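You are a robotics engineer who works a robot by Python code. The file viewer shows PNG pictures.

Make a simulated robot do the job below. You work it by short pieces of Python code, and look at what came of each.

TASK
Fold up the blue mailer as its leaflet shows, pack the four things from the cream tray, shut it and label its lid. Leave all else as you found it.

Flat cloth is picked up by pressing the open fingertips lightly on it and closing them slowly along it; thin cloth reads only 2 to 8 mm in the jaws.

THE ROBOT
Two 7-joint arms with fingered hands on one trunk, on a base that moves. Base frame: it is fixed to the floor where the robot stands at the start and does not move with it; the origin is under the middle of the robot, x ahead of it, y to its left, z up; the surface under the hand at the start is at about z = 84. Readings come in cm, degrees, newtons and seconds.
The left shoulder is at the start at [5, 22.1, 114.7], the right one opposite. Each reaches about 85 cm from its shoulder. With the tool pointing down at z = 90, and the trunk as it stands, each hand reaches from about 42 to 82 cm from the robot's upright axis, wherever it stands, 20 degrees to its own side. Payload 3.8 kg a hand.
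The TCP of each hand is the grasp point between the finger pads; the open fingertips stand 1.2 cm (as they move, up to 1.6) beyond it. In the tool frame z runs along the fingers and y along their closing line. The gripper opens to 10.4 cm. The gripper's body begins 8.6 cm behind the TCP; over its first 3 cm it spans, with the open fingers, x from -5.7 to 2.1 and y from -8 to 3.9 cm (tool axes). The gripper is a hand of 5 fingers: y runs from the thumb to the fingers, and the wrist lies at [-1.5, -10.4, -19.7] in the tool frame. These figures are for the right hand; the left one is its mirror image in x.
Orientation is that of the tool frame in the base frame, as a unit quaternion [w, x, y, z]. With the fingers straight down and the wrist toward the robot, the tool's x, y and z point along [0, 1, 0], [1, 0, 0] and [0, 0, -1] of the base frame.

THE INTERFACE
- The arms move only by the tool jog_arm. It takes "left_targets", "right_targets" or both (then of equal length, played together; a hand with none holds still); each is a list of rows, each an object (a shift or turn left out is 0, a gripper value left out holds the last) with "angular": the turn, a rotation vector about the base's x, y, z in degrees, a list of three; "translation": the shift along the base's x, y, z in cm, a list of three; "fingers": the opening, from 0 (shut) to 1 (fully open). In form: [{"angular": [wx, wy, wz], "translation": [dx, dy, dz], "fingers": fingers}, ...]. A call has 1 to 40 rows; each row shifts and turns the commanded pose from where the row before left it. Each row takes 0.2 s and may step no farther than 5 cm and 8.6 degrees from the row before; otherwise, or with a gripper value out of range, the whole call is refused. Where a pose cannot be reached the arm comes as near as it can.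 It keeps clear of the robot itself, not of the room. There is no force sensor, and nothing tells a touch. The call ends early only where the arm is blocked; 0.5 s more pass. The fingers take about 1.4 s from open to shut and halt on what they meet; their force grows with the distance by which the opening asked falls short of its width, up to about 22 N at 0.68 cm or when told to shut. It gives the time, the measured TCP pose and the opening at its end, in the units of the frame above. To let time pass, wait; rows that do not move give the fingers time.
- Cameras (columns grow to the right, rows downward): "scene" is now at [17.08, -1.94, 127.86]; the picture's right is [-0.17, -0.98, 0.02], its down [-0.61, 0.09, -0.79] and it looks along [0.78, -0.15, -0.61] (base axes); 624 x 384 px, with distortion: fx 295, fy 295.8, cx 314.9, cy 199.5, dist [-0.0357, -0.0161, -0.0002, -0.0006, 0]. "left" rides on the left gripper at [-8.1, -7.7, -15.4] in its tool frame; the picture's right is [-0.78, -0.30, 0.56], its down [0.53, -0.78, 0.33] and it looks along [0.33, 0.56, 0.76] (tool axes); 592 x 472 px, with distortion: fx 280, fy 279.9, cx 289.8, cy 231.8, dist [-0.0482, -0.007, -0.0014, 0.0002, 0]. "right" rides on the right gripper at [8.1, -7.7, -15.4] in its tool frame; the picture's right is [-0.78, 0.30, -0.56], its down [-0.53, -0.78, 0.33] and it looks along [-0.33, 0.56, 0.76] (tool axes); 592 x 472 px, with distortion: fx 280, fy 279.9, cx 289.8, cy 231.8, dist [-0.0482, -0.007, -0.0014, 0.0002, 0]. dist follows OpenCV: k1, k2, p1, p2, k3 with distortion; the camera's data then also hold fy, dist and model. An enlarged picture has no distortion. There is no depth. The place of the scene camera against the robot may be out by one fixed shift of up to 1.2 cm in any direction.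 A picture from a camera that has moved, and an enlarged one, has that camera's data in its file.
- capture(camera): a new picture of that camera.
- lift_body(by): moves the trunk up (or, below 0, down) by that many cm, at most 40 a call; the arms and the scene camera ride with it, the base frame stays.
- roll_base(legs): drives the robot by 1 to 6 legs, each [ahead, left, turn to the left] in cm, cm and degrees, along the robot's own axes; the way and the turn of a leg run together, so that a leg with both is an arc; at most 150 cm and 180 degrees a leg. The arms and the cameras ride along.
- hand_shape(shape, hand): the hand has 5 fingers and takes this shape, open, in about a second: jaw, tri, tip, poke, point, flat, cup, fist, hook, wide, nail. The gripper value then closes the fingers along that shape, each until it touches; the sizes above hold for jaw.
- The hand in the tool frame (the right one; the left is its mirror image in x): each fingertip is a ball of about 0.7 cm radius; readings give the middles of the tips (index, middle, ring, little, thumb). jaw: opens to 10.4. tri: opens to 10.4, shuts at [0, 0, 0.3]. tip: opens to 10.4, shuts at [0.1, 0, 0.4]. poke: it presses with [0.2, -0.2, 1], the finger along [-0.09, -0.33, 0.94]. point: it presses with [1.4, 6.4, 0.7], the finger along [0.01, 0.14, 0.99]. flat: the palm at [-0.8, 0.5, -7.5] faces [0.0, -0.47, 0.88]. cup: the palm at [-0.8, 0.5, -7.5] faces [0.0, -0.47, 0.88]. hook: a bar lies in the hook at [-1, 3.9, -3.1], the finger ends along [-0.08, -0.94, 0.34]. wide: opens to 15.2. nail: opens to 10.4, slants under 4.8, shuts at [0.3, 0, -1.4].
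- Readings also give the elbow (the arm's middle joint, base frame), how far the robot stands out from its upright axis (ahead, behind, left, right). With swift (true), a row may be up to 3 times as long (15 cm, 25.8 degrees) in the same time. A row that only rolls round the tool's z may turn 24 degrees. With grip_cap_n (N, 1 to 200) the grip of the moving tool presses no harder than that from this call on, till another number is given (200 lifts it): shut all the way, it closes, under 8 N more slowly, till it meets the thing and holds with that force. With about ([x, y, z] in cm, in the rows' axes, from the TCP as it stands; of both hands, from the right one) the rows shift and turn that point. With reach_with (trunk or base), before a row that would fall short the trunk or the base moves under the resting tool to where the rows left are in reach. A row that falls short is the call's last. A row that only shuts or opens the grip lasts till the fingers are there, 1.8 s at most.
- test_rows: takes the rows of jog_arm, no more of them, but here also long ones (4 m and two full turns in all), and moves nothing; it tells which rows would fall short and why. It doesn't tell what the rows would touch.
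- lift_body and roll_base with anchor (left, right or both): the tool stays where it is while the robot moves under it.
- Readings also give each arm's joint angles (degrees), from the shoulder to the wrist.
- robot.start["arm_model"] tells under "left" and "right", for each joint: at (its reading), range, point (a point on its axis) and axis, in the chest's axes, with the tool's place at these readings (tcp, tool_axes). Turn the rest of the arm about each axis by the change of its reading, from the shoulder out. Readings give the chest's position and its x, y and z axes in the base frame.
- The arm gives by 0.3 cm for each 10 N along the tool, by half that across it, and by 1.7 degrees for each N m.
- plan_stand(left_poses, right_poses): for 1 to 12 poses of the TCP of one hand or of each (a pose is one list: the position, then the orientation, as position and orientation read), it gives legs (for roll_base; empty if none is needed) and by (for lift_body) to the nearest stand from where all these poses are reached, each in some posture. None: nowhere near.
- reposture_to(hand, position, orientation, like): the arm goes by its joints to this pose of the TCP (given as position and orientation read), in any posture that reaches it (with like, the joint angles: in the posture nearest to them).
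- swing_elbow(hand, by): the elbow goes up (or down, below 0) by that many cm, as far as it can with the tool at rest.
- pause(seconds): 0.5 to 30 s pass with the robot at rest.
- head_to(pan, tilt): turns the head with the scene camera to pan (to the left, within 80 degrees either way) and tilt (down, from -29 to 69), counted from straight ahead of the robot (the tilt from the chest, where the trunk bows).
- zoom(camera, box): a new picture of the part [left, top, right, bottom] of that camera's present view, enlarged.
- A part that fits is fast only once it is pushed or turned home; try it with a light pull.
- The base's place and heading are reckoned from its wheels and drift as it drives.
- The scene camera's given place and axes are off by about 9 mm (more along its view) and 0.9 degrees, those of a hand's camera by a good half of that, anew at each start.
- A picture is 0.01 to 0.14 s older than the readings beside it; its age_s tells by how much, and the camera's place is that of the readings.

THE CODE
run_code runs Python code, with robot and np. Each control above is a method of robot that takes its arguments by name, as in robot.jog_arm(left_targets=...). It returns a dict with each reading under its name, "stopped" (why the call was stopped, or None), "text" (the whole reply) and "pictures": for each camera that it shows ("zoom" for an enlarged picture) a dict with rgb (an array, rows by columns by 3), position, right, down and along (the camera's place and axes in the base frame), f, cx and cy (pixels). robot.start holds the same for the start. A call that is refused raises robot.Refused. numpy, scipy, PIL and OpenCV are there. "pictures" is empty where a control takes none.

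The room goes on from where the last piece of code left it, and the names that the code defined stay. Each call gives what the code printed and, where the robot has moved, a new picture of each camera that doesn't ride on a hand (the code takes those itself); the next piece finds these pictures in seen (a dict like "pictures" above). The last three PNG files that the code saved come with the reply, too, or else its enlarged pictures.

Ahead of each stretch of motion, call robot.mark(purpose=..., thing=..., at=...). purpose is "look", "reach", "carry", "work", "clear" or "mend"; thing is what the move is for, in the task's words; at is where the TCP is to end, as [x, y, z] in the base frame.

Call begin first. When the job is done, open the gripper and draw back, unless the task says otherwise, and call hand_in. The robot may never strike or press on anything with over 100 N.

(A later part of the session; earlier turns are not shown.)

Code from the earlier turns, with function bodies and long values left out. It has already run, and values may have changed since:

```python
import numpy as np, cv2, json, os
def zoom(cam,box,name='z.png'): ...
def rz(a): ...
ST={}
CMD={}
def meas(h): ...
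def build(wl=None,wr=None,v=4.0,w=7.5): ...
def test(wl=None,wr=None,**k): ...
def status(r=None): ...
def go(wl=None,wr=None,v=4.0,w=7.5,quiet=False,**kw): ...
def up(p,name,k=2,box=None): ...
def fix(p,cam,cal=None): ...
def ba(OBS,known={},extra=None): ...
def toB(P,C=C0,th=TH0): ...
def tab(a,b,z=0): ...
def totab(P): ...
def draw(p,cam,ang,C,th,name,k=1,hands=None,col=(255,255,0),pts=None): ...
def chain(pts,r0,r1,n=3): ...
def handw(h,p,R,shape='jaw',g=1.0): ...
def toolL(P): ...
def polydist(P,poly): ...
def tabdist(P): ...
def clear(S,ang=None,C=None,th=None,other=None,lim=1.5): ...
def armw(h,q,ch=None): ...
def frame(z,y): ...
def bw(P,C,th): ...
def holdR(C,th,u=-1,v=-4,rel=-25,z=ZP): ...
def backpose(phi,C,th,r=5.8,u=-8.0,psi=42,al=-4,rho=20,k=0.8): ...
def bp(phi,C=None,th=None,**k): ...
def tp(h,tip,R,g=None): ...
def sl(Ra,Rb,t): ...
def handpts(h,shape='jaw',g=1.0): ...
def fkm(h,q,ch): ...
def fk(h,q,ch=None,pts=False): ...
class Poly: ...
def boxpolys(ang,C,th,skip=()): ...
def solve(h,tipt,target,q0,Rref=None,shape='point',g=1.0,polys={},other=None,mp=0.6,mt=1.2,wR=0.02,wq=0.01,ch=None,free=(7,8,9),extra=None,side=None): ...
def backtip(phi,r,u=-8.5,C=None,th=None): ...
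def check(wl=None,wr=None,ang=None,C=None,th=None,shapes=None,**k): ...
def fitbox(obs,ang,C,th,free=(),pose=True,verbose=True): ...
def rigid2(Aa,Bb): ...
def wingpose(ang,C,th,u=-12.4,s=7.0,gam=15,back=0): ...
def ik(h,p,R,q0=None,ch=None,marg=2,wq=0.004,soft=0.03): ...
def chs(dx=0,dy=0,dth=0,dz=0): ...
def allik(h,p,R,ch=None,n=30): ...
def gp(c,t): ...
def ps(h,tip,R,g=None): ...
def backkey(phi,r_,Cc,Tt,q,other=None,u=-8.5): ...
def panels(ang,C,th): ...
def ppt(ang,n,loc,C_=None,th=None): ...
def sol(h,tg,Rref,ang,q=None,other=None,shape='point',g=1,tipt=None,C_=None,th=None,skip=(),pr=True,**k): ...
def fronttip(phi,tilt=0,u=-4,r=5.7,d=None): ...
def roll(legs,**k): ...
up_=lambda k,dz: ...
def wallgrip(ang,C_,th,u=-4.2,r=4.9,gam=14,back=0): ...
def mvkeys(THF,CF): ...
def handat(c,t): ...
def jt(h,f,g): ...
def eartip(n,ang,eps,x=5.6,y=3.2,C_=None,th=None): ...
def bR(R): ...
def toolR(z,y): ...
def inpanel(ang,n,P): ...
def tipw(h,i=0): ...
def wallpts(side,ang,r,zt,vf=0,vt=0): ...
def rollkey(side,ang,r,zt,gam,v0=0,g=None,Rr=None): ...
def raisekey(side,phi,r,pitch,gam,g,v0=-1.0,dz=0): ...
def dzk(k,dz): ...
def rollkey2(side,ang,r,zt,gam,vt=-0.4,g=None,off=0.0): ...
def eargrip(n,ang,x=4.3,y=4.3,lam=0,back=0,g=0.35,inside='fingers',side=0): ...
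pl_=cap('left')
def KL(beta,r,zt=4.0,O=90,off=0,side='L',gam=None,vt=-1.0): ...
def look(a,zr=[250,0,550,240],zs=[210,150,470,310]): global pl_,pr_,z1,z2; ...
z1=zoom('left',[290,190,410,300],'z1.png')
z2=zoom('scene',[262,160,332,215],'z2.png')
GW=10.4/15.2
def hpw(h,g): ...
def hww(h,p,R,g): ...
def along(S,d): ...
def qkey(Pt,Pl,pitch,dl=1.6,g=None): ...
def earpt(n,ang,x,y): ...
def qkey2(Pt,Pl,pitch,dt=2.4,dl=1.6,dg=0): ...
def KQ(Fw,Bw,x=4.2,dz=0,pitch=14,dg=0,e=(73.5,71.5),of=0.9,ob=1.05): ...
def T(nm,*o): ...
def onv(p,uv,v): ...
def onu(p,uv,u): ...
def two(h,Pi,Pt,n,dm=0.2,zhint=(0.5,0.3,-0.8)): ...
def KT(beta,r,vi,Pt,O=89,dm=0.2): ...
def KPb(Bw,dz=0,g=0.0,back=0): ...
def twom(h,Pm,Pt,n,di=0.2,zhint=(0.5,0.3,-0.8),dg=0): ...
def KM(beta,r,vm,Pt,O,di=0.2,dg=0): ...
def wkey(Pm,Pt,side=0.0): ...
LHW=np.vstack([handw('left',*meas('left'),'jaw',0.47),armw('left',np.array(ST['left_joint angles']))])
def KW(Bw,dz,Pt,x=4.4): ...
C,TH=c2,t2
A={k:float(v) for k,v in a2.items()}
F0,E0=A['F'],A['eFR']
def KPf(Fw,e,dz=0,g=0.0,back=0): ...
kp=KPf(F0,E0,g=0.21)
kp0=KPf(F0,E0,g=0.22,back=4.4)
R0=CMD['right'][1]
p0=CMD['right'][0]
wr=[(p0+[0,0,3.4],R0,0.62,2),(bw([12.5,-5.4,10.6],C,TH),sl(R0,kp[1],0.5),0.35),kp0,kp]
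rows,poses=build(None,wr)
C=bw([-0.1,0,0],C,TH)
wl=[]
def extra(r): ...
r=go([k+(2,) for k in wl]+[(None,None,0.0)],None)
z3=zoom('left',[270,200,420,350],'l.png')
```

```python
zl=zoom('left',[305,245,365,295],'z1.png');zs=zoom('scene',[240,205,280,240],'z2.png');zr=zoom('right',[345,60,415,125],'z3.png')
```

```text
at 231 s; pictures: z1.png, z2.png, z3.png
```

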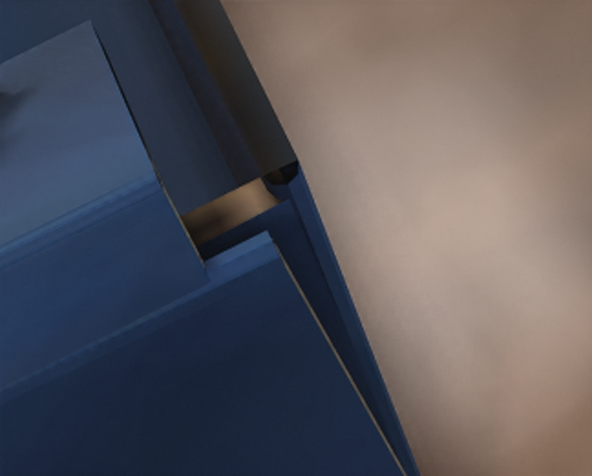

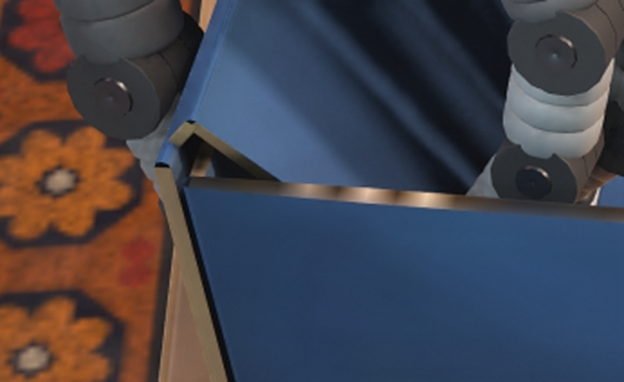

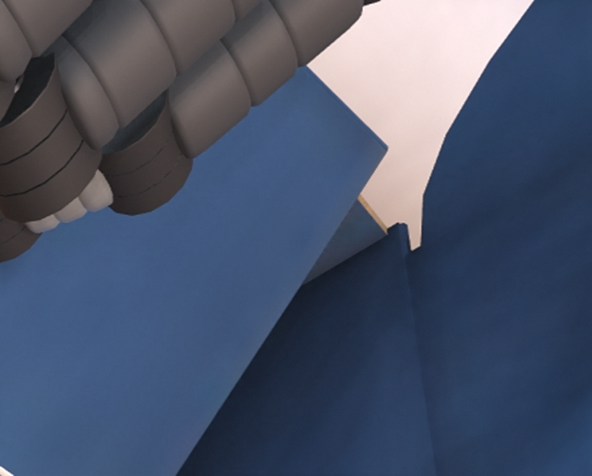

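```python
k=1.5
obs=[('scene',z2,[(n,i,(u/k,v/k)) for n,i,(u,v) in [('F',6,(654,292)),('F',2,(150,248)),('bot',0,(163,346)),('bot',1,(627,389)),('B',2,(627,62)),('bot',2,(609,173)),('OR',2,(789,400))]]),
     ('right',zr,[('B',3,(408,226))]),('right',z1,[(n,i,(u/k,v/k)) for n,i,(u,v) in [('IL',2,(446,421)),('IL',1,(547,264)),('F',6,(190,658))]])]
a2,c2,t2=fitbox(obs,A,C,TH,free=('F','B','OL','SL','IL'))
C,TH=c2,t2
SS_=fix(zs,'scene')
P=onv(SS_,[(170,141),(177,147),(187,123),(191,131),(195,124),(279,181),(257,179),(188,133)],-7.3);print(P)
print(onv(SS_,[(156,166),(168,168),(219,382),(230,382)],-7.85))
for i in range(5): print(i,toB(tipw('left',i),C,TH).round(2))
```

```text
C [45.32  3.72 84.25] th -93.3 {'B': np.float64(83.1), 'L': -2.0, 'F': np.float64(88.4), 'eBR': 66.9, 'eFR': 72, 'eBL': 81.2, 'eFL': 92.3, 'OL': np.float64(87.0), 'SL': np.float64(38.1), 'IL': np.float64(107.1)} res [ 0.1 -0.1 -0.3  0.1  0.1  0.1  0.1 -0.1  0.   0.   0.1 -0.  -0.1  0.1  0.2 -0.1  0.  -0.  -0.   0.   0.   0. ]
[[-12.16  -7.3    7.22]
 [-12.07  -7.3    7.1 ]
 [-11.83  -7.3    7.65]
 [-11.8   -7.3    7.48]
 [-11.71  -7.3    7.64]
 [-10.58  -7.3    6.52]
 [-10.92  -7.3    6.53]
 [-11.85  -7.3    7.43]]
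[[-12.21  -7.85   7.25]
 [-12.03  -7.85   7.23]
 [-11.98  -7.85   2.24]
 [-11.8   -7.85   2.27]]
0 [[-7.68 -5.64  4.24]]
1 [[-7.11 -4.07  3.82]]
2 [[-7.11 -2.34  3.78]]
3 [[-7.41 -0.55  4.37]]
4 [[-12.62  -5.     3.97]]
at 231 s; pictures: none, as the robot has not moved
```

```python
A={k:float(v) for k,v in a2.items()};udir=rz(TH).apply([1,0,0]);vdir=rz(TH).apply([0,1,0])
SIDE=-0.2
def KW(Bw,dz,Pt,x=3.3): return wkey(earpt('eBR',{**A,'B':Bw},x,7.05)+[0,0,0.7+dz],Pt,SIDE)
kw0=KW(83,2.2,[9.0,-10.6,9.9]);R0=CMD['right'][1];p0=CMD['right'][0]
pm,Rm=meas('left')
kLr,_=KM(128,5.7,-4.2,[-12.68,-5.1,4.0],90,di=-0.02)
print(toB(p0,C,TH),toB(kw0[0],C,TH),kw0[2],toB(pm,C,TH),toB(kLr[0],C,TH),kLr[2])
wr=[(p0+[0,0,0.5],R0,0.17,3),(bw([13.3,-4.0,9.0],C,TH),sl(R0,kw0[1],0.15),0.3),(bw([12.0,-3.0,11.0],C,TH),sl(R0,kw0[1],0.6),0.7),kw0]
a={**A,'F':83,'eFR':65}
rows,poses=build(None,wr)
for p_,R_,g_ in poses['right']: s=clear(hww('right',p_,R_,g_),a,C,TH,LHW,lim=1.2);print(toB(p_,C,TH).round(1),round(g_,2),s) if s else None
robot.mark(purpose='mend',thing='front wall and back right ear of the blue mailer (to hold both long walls upright)',at=[float(x) for x in KW(92,0,[9,-8.9,6.1])[0]])
go([None,None,kLr,None],wr)
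A.update({'F':83,'eFR':65,'OL':89,'SL':40,'IL':88})
look(A,zr=[100,100,480,460]);z3=zoom('left',[230,60,470,350],'l.png');draw(z3,'left',A,C,TH,'l.png',k=1.5)
```

```text
[[13.64 -4.08  4.13]] [[10.19 -1.96  8.97]] 1.0 [[-10.03  -4.88   4.22]] [[-9.45 -5.2   4.77]] 0.49342756507276714
[[13.6 -4.1  4.3]] 0.06 eFR:0.2(idx9) eBR:0.9(lit9)
[[13.6 -4.1  4.5]] 0.11 eFR:0.6(idx9) eBR:1.0(lit9)
[[13.6 -4.1  4.6]] 0.17 eFR:1.1(idx9) eBR:1.1(lit9)
left [40.85 13.24 89.12] err [ 0.19 -0.21  0.1 ] rot err [-0.  -0.3 -0.3] w 4.91 J [93.1, 48.7, -95.7, 88.5, 130.2, -57.7, -71.7] elb [16.27, 45.14, 112.79]
right [42.75 -6.47 93.39] err [-0.03 -0.13  0.17] rot err [ 0.2 -0.1 -0.1] w 10.38 J [53.8, 35.8, -46.9, 118.7, 27.1, -93.4, 70.1] elb [14.25, -34.96, 98.63]
t 234.7 chest [-8.83, 2.99, 115.24] base [-10.08, 3.19, 0.2] stopped None
at 235 s; pictures: scene, z1.png, z2.png, l.png
```

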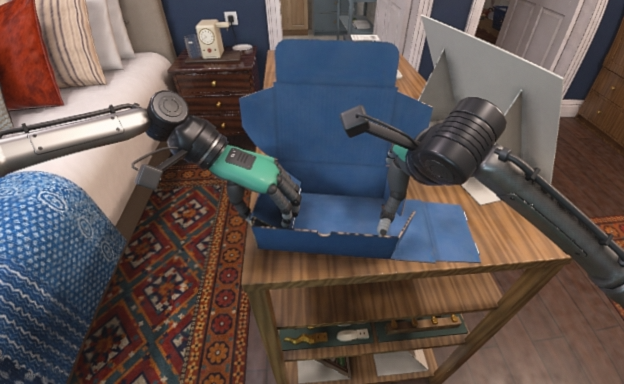

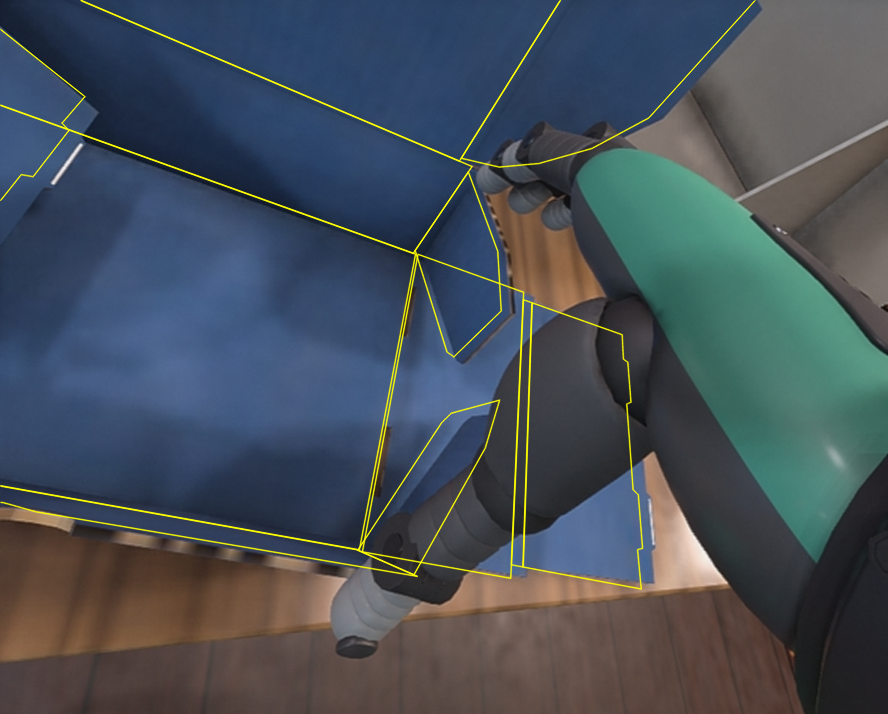

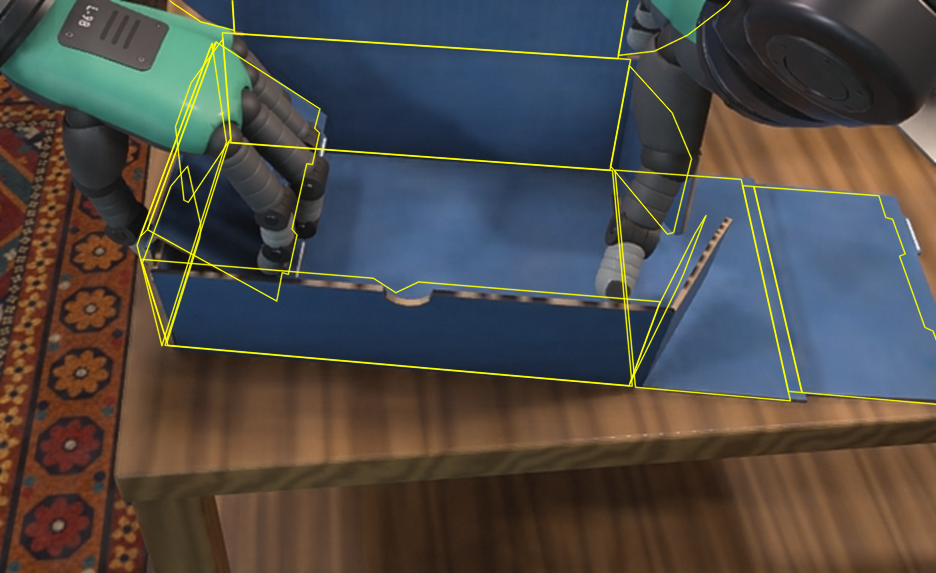

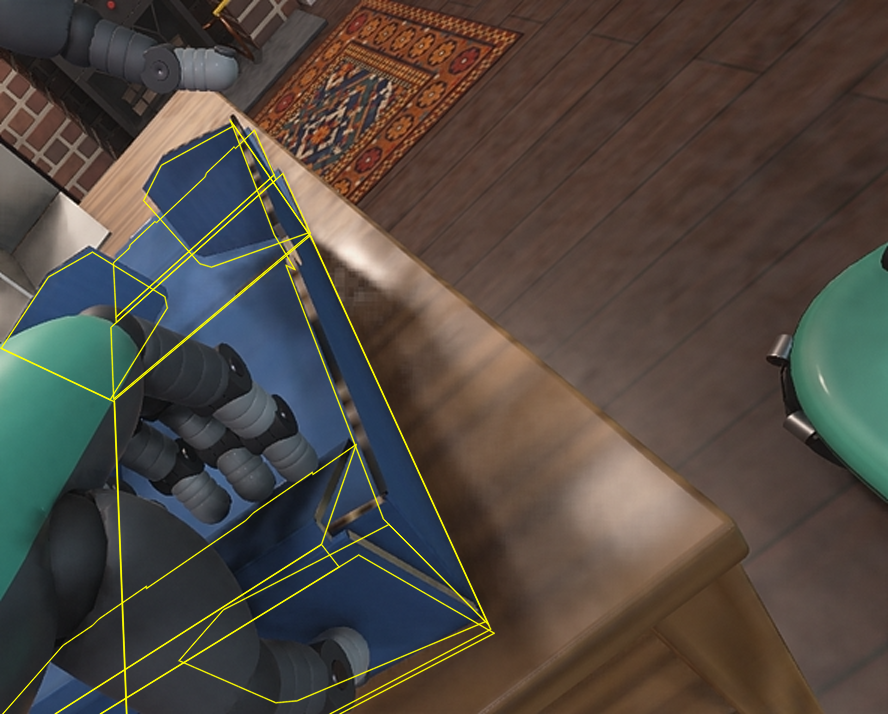

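```python
print(ST['right_fingertips'],ST['right_width'],ST['right_shape'],CMD['right'][2])
k=1.5
obs=[('scene',z2,[(n,i,(u/k,v/k)) for n,i,(u,v) in [('F',6,(673,308)),('F',2,(155,268)),('bot',0,(177,345)),('bot',1,(642,386)),('OR',2,(804,400)),('eFR',3,(729,219)),('IL',2,(326,117))]]),
     ('right',z1,[(n,i,(u/k,v/k)) for n,i,(u,v) in [('eBR',3,(512,314)),('eBR',2,(463,362)),('eBR',4,(507,252)),('IL',2,(97,111)),('OR',3,(533,297))]]),
     ('left',z3,[(n,i,(u/k,v/k)) for n,i,(u,v) in [('F',2,(384,497)),('OL',3,(350,534)),('IL',0,(322,519)),('F',6,(233,121))]])]
a2,c2,t2=fitbox(obs,A,C,TH,free=('F','B','eBR','eFR','OL','SL','IL'))
C,TH=c2,t2;A={k:float(v) for k,v in a2.items()}
draw(z1,'right',A,C,TH,'z1.png',k=1.5,pts=[tipw('right',i) for i in range(5)]);draw(z3,'left',A,C,TH,'l.png',k=1.5)
for i in range(5): print(i,toB(tipw('right',i),C,TH).round(2))
for i in range(5): print(i,toB(tipw('left',i),C,TH).round(2),inpanel(A,'IL',tipw('left',i)).round(2))
```

```text
[[0.59, 5.67, 0.32], [-1.1, 5.84, 0.22], [-2.81, 5.72, 0.0], [-4.29, 5.55, -1.96], [0.01, -5.87, 0.23]] 10.38 wide 1.0
C [45.28  3.09 84.25] th -93.3 {'B': np.float64(82.6), 'L': -2.0, 'F': np.float64(81.1), 'eBR': np.float64(67.8), 'eFR': np.float64(61.6), 'eBL': 81.2, 'eFL': 92.3, 'OL': np.float64(88.6), 'SL': np.float64(71.1), 'IL': np.float64(61.8)} res [ 0.1 -0.  -0.1 -0.2 -0.   0.   0.1  0.  -0.1  0.1 -0.   0.1  0.1  0.1 -0.  -0.  -0.  -0.1  0.1  0.1 -0.  -0.  -0.1 -0.1 -0.  -0.1  0.  -0.  -0.1  0.1 -0.
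 -0.5]
0 [[10.05  3.72  9.24]]
1 [[11.73  3.61  9.02]]
2 [[13.4   3.2   8.91]]
3 [[15.16  2.63 10.53]]
4 [[ 8.62 -7.72  8.6 ]]
0 [[-6.75 -5.75  4.99]] [-5.75  5.2  -1.09]
1 [[-6.61 -3.99  4.97]] [-3.99  5.32 -1.17]
2 [[-6.73 -2.37  5.35]] [-2.37  4.99 -1.38]
3 [[-7.02 -0.87  6.62]] [-0.87  3.93 -2.13]
4 [[-12.98  -4.87   4.03]] [-4.87  1.18  3.75]
at 235 s; pictures: z1.png, l.png
```

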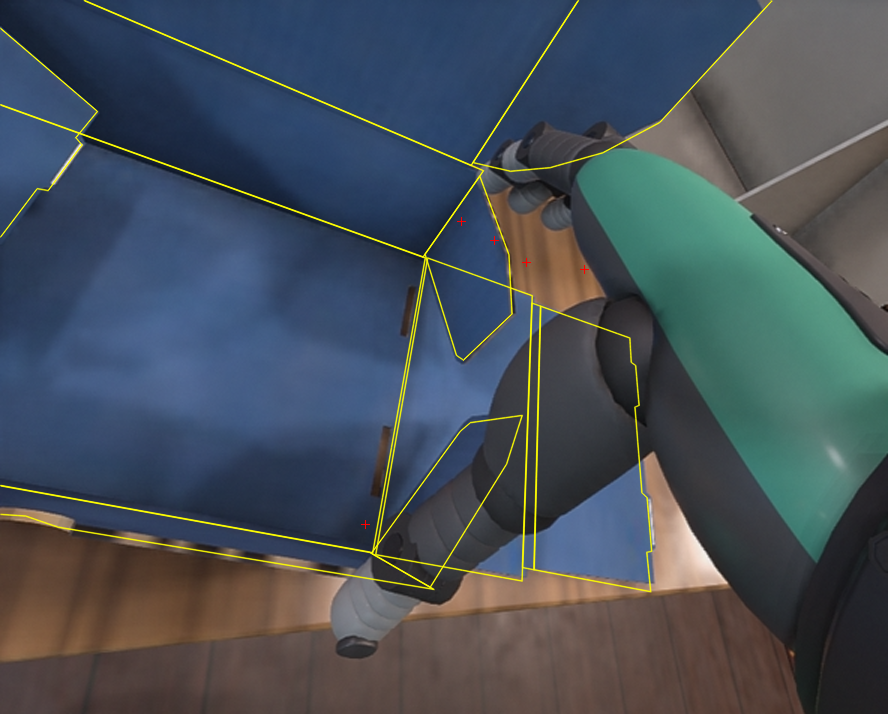

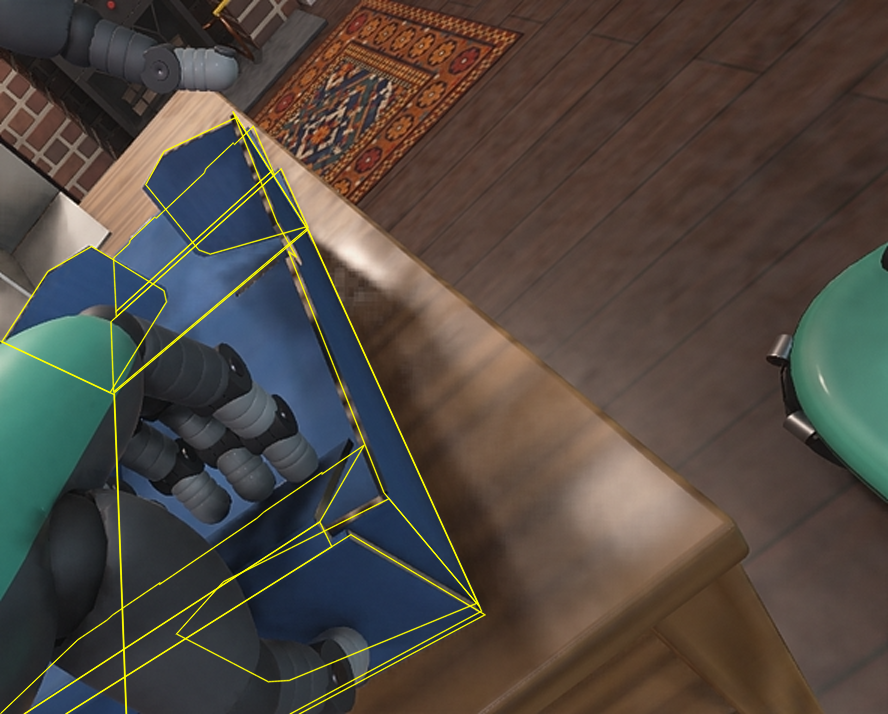

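```python
import inspect
look(A); status()
```

```text
left [40.85 13.24 89.12] err [ 0.19 -0.21  0.1 ] rot err [-0.  -0.3 -0.3] w 4.91 J [93.1, 48.7, -95.7, 88.5, 130.2, -57.7, -71.7] elb [16.27, 45.14, 112.79]
right [42.75 -6.47 93.39] err [-0.03 -0.13  0.17] rot err [ 0.2 -0.1 -0.1] w 10.38 J [53.8, 35.8, -46.9, 118.7, 27.1, -93.4, 70.1] elb [14.25, -34.96, 98.63]
t 234.7 chest [-8.83, 2.99, 115.24] base [-10.08, 3.19, 0.2] stopped None
at 235 s; pictures: l.png, z1.png, z2.png
```

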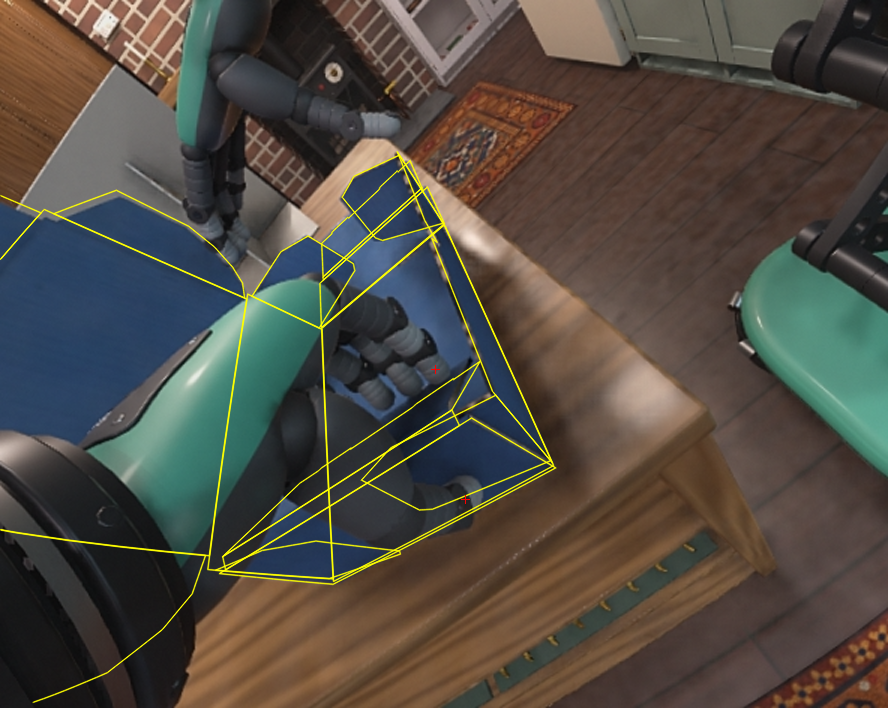

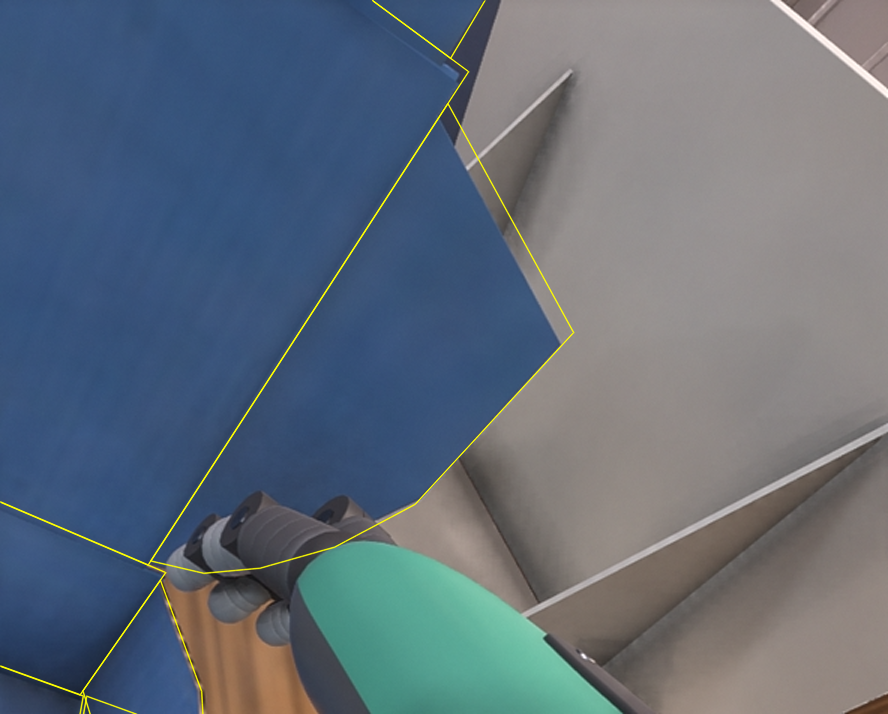

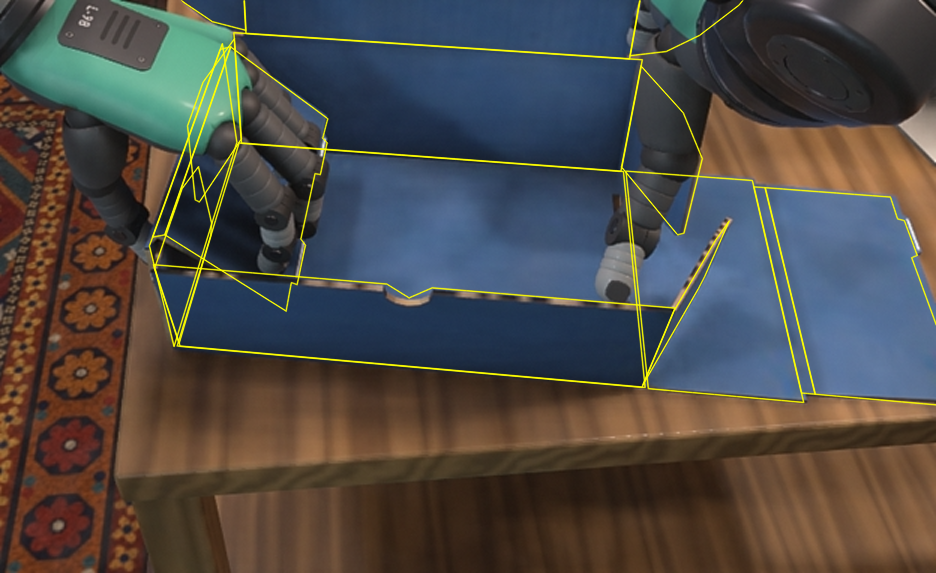

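```python
DM=np.linalg.norm(hpw('right',1)[49,:3]-hpw('right',1)[19,:3]);print(DM,SIDE,GW)
def KW1(Bw,dz,ut,zt,x=3.3,comp=(-0.1,0,-0.1)):
    Pm=earpt('eBR',{**A,'B':Bw},x,7.05)+[0,0,0.7+dz]+np.array(comp)
    vt=Pm[1]-np.sqrt(DM**2-(Pm[0]-ut)**2-(Pm[2]-zt)**2)
    print('Pm',Pm,'vt',round(vt,2))
    return wkey(Pm,[ut,vt,zt],SIDE)
ks=[KW1(82.6,0.5,8.6,8.8),KW1(82.6,0,8.6,8.4),KW1(88,-0.1,8.7,7.3),KW1(93,-0.3,8.8,6.0)]
for k,Bw in zip(ks,[82.6,82.6,88,93]):
    print(k[0],k[2]); S=hww('right',*k); print(toB(S[[9,19,29,39,49],:3],C,TH))
p,R=meas('right');print(toB(hww('right',p,R,1.0)[[9,19,29,39,49],:3],C,TH))
test(None,ks)
```

```text
16.37924906703601 -0.2 0.6842105263157895
Pm [12.76  5.72  8.48] vt -10.11
Pm [12.76  5.72  7.98] vt -10.11
Pm [12.76  5.04  7.65] vt -10.83
Pm [12.76  4.43  7.18] vt -11.42
[42.79 -6.65 91.77] 1.0
[[ 11.08   6.19   9.01]
 [ 12.76   5.72   8.48]
 [ 14.41   5.55   8.53]
 [ 16.39   4.57  10.31]
 [  8.6  -10.11   8.8 ]]
[42.79 -6.65 91.32] 1.0
[[ 11.08   6.2    8.51]
 [ 12.76   5.72   7.98]
 [ 14.41   5.55   8.03]
 [ 16.39   4.58   9.81]
 [  8.6  -10.11   8.4 ]]
[42.13 -6.67 90.61] 1.0
[[ 11.07   5.48   8.18]
 [ 12.76   5.04   7.65]
 [ 14.41   4.87   7.71]
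 [ 16.38   3.83   9.47]
 [  8.7  -10.83   7.3 ]]
[41.58 -6.7  89.73] 1.0
[[ 11.06   4.83   7.72]
 [ 12.76   4.43   7.18]
 [ 14.41   4.27   7.25]
 [ 16.37   3.15   8.98]
 [  8.8  -11.42   6.  ]]
[[ 10.73   6.09  10.97]
 [ 12.42   5.68  10.43]
 [ 14.07   5.54  10.48]
 [ 16.07   4.52  12.23]
 [  8.59 -10.24  10.08]]
4 rows: every row is in reach
right fingertips at the last pose, as now bent (base frame): [[49.3, -8.4, 92.1], [49.1, -10.1, 91.7], [48.7, -11.8, 91.8], [47.4, -13.6, 93.4], [33.4, -5.1, 90.4]]
at 235 s; pictures: scene
```

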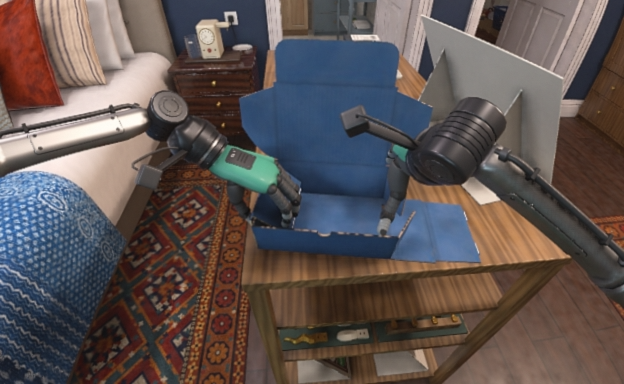

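```python
print(toB(np.array([[49.3, -8.4, 92.1], [49.1, -10.1, 91.7], [48.7, -11.8, 91.8], [47.4, -13.6, 93.4], [33.4, -5.1, 90.4]]),C,TH))
print([k for k in ST])
zl=zoom('left',[120,100,280,230],'zl.png');zr=zoom('right',[270,140,400,260],'zr.png')
p,R=meas('right');Ht=hww('right',p,R,1.0)[[9,19,29,39,49]]
draw(zl,'left',A,C,TH,'zl.png',k=1.5,hands=Ht);draw(zr,'right',A,C,TH,'zr.png',k=1.5,hands=Ht)
print(zl['rgb'].shape,zr['rgb'].shape)
```

```text
[[ 11.23   4.68   7.85]
 [ 12.94   4.58   7.45]
 [ 14.66   4.28   7.55]
 [ 16.54   3.09   9.15]
 [  8.87 -11.39   6.15]]
['stopped', 'text', 'time', 'left_position', 'left_orientation', 'left_width', 'left_shape', 'left_fingertips', 'left_joint angles', 'left_elbow', 'right_position', 'right_orientation', 'right_width', 'right_shape', 'right_fingertips', 'right_joint angles', 'right_elbow', "left joints allow a turn about the tool's z of", "right joints allow a turn about the tool's z of", 'trunk travel left (down, up)', 'robot x, y, heading', 'stands out', 'chest position', 'chest axes', 'head pan, tilt']
(476, 592, 3) (476, 592, 3)
at 235 s; pictures: zl.png, zr.png
```

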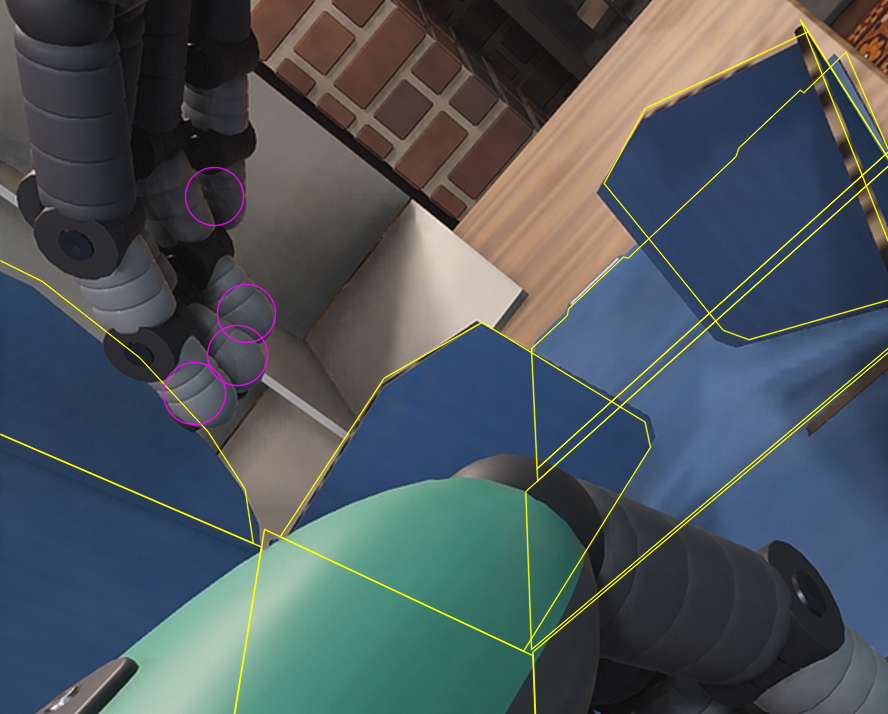

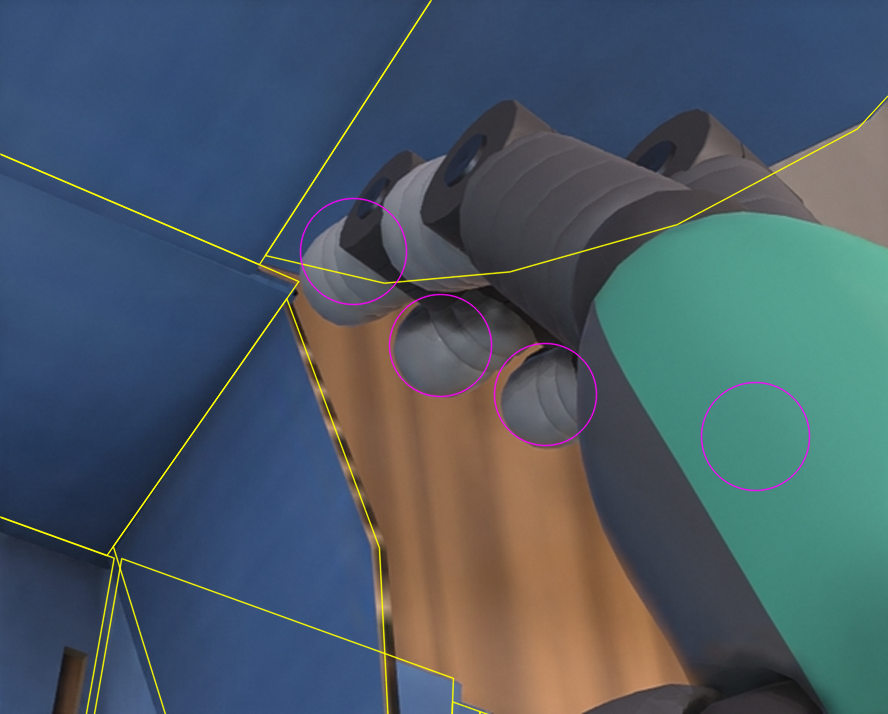

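```python
cp=(-0.17,-0.1,-0.2)
ks=[KW1(82.6,0.6,8.6,8.9,comp=cp),KW1(82.6,0,8.6,8.4,comp=cp),KW1(88,-0.1,8.7,7.3,comp=cp),KW1(92.5,-0.2,8.8,6.0,comp=cp)]
robot.mark(purpose='work',thing='blue mailer: hold back and front walls upright',at=list(map(float,ks[-1][0])))
r=go(None,[(*ks[0],2),(*ks[1],2),(*ks[2],3),(*ks[3],3)])
print(extra(r));print(toB(np.array(ST['right_fingertips']),C,TH))
look({**A,'B':92},zr=[250,100,450,260])
```

```text
Pm [12.69  5.62  8.48] vt -10.23
Pm [12.69  5.62  7.88] vt -10.23
Pm [12.69  4.94  7.55] vt -10.95
Pm [12.69  4.39  7.21] vt -11.48
left [40.84 13.26 89.12] err [ 0.18 -0.19  0.1 ] rot err [-0.  -0.4 -0.2] w 4.86 J [93.1, 48.7, -95.7, 88.5, 130.2, -57.7, -71.8] elb [16.43, 44.96, 112.64]
right [41.51 -6.82 90.08] err [-0.02 -0.16  0.33] rot err [-0.4 -0.3 -0.2] w 15.2 J [49.1, 39.0, -50.5, 121.9, 20.2, -89.2, 73.6] elb [12.22, -35.68, 97.79]
t 237.7 chest [-8.85, 3.0, 115.27] base [-10.08, 3.19, 0.2] stopped None
[]
[[ -2.63 -44.88 -85.67]
 [ -2.55 -46.62 -85.71]
 [ -2.49 -48.35 -85.95]
 [ -1.75 -50.12 -88.12]
 [ 14.09 -44.57 -85.74]]
at 238 s; pictures: scene, l.png, z1.png, z2.png
```

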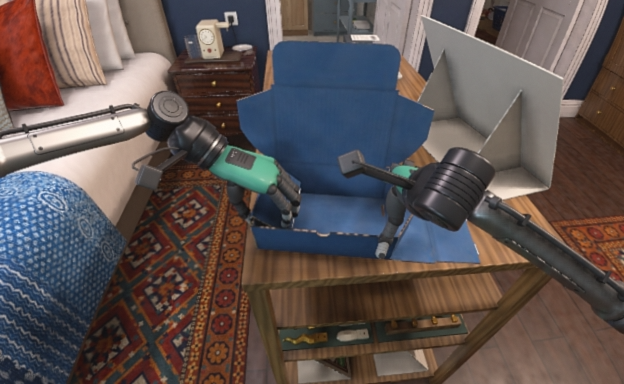

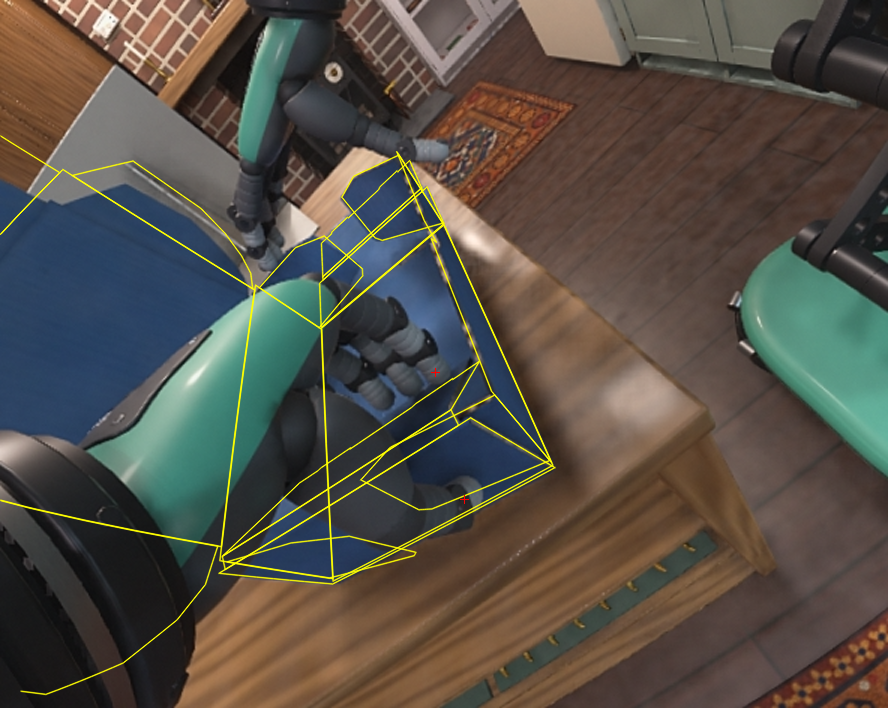

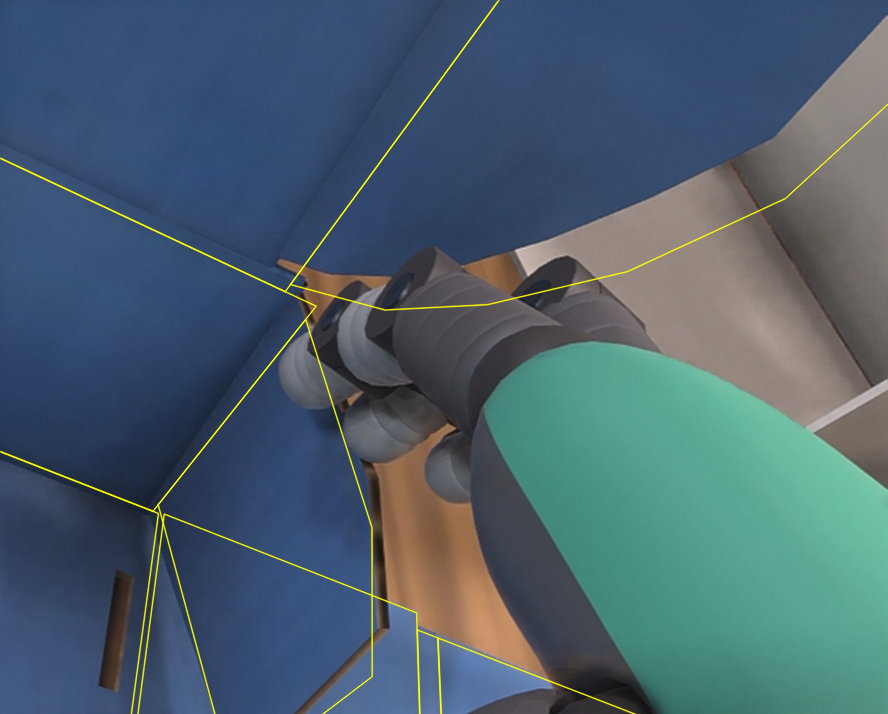

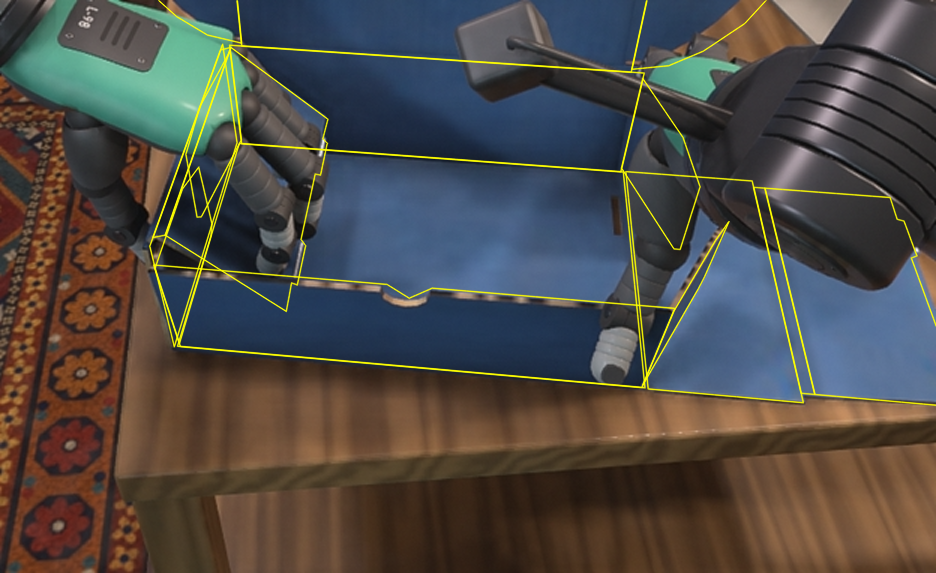

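```python
def tipsB(h):
    p,R=meas(h);return toB(p+R.apply(np.array(ST[h+'_fingertips'])),C,TH)
print(ST['right_fingertips']);print(tipsB('right'));print(hpw('right',1)[[9,19,29,39,49],:3])
s=lambda *a:(np.array(a)+0.5)/1.5-0.5
a2,_,_=fitbox([('right',z1,[('L',1,s(277,262)),('eBR',3,s(386,628))])],{**A,'B':87},C,TH,free=['B','eBR'],pose=False)
draw(z1,'right',a2,C,TH,'z1.png',k=1.5);draw(z2,'scene',a2,C,TH,'z2.png',k=1.5);draw(pl_,'left',a2,C,TH,'l.png',k=1.5)
```

```text
[[0.63, 8.33, -1.42], [-1.11, 8.36, -1.46], [-2.84, 8.4, -1.7], [-4.65, 7.76, -3.87], [-0.03, -8.38, -1.49]]
[[ 11.21   4.85   8.26]
 [ 12.92   4.6    7.99]
 [ 14.64   4.34   7.92]
 [ 16.63   3.12   9.65]
 [  8.87 -11.6    6.35]]
[[ 0.64  8.21 -1.3 ]
 [-1.17  8.07 -1.11]
 [-2.78  8.22 -1.47]
 [-4.54  7.66 -3.63]
 [-0.08 -8.27 -1.42]]
C [45.29  3.09 84.25] th -93.3 {'B': np.float64(85.5), 'L': -2.0, 'F': 81.1, 'eBR': np.float64(69.4), 'eFR': 61.6, 'eBL': 81.2, 'eFL': 92.3, 'OL': 88.6, 'SL': 71.1, 'IL': 61.8} res [ 0.2  0.   0.  -0. ]
at 238 s; pictures: z1.png, z2.png, l.png
```

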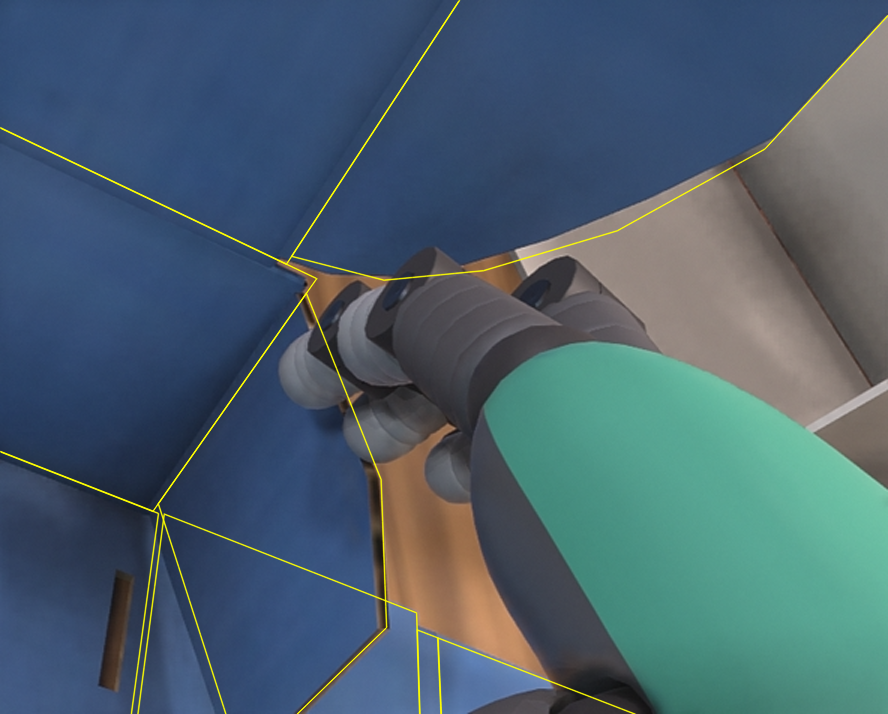

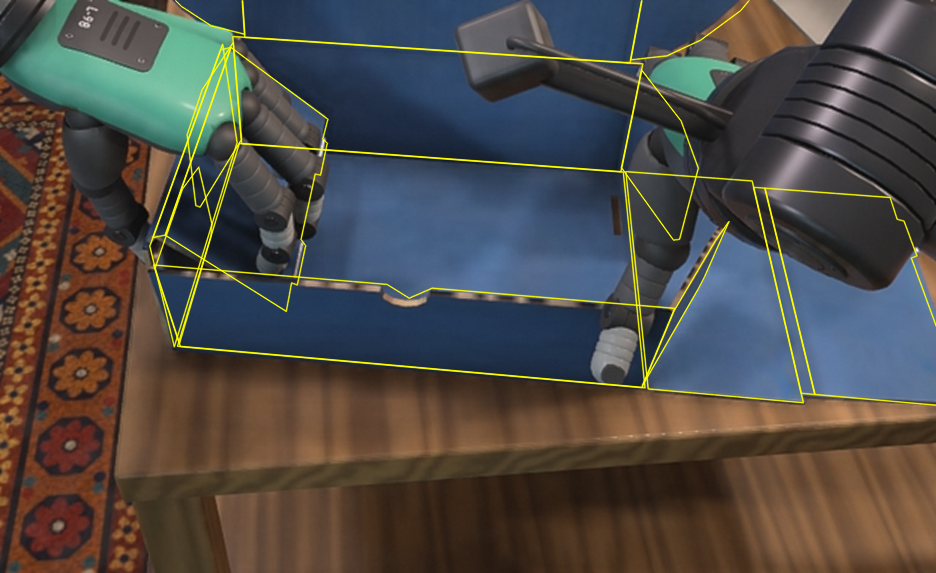

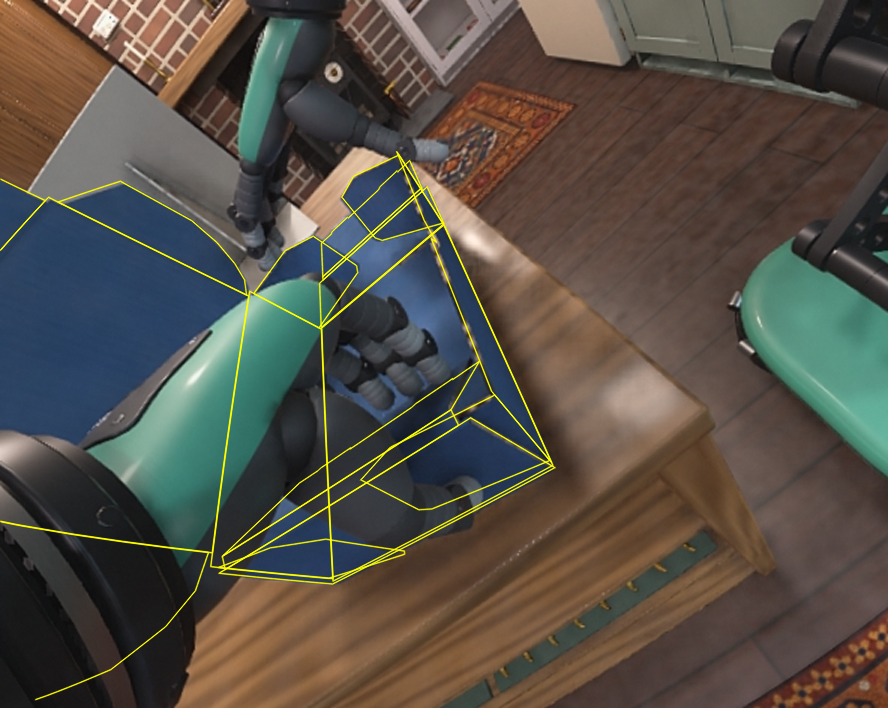

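```python
A.update(B=85.5,eBR=69.4)
def KW2(Pm,Pt): return wkey(Pm,Pt,SIDE)
k1=KW2([12.66,4.0,6.7],[8.8,-11.3,5.9])
k2=KW2([12.64,3.9,6.55],[8.8,-10.3,5.9])
print(k1[0],k1[2],k2[0],k2[2])
r=go(None,[(*k1,3),(*k2,4)])
print(extra(r));print(ST['right_fingertips']);print(tipsB('right'))
look({**A,'B':92},zr=[250,100,450,260])
```

```text
[41.36 -6.67 89.63] 0.9596067079272959 [41.75 -6.76 89.92] 0.8846449100538577
left [40.74 13.34 89.08] err [ 0.08 -0.11  0.06] rot err [-0.  -0.4 -0.2] w 4.88 J [93.1, 48.7, -95.7, 88.6, 130.2, -57.7, -71.7] elb [16.43, 44.96, 112.64]
right [41.74 -6.97 90.31] err [-0.01 -0.21  0.39] rot err [-0.4 -0.9 -0.1] w 14.69 J [49.7, 38.3, -49.9, 121.1, 21.4, -90.4, 73.5] elb [12.73, -35.43, 97.69]
t 239.7 chest [-8.9, 3.06, 115.12] base [-10.08, 3.19, 0.2] stopped None
[]
[[0.59, 7.57, -0.98], [-1.08, 8.14, -1.23], [-2.63, 7.47, -0.99], [-4.46, 7.06, -3.1], [0.01, -7.63, -1.01]]
[[ 11.3    4.43   7.82]
 [ 13.06   4.66   7.81]
 [ 14.4    3.77   7.23]
 [ 16.43   2.79   8.93]
 [  8.93 -10.53   6.36]]
at 240 s; pictures: scene, l.png, z1.png, z2.png
```

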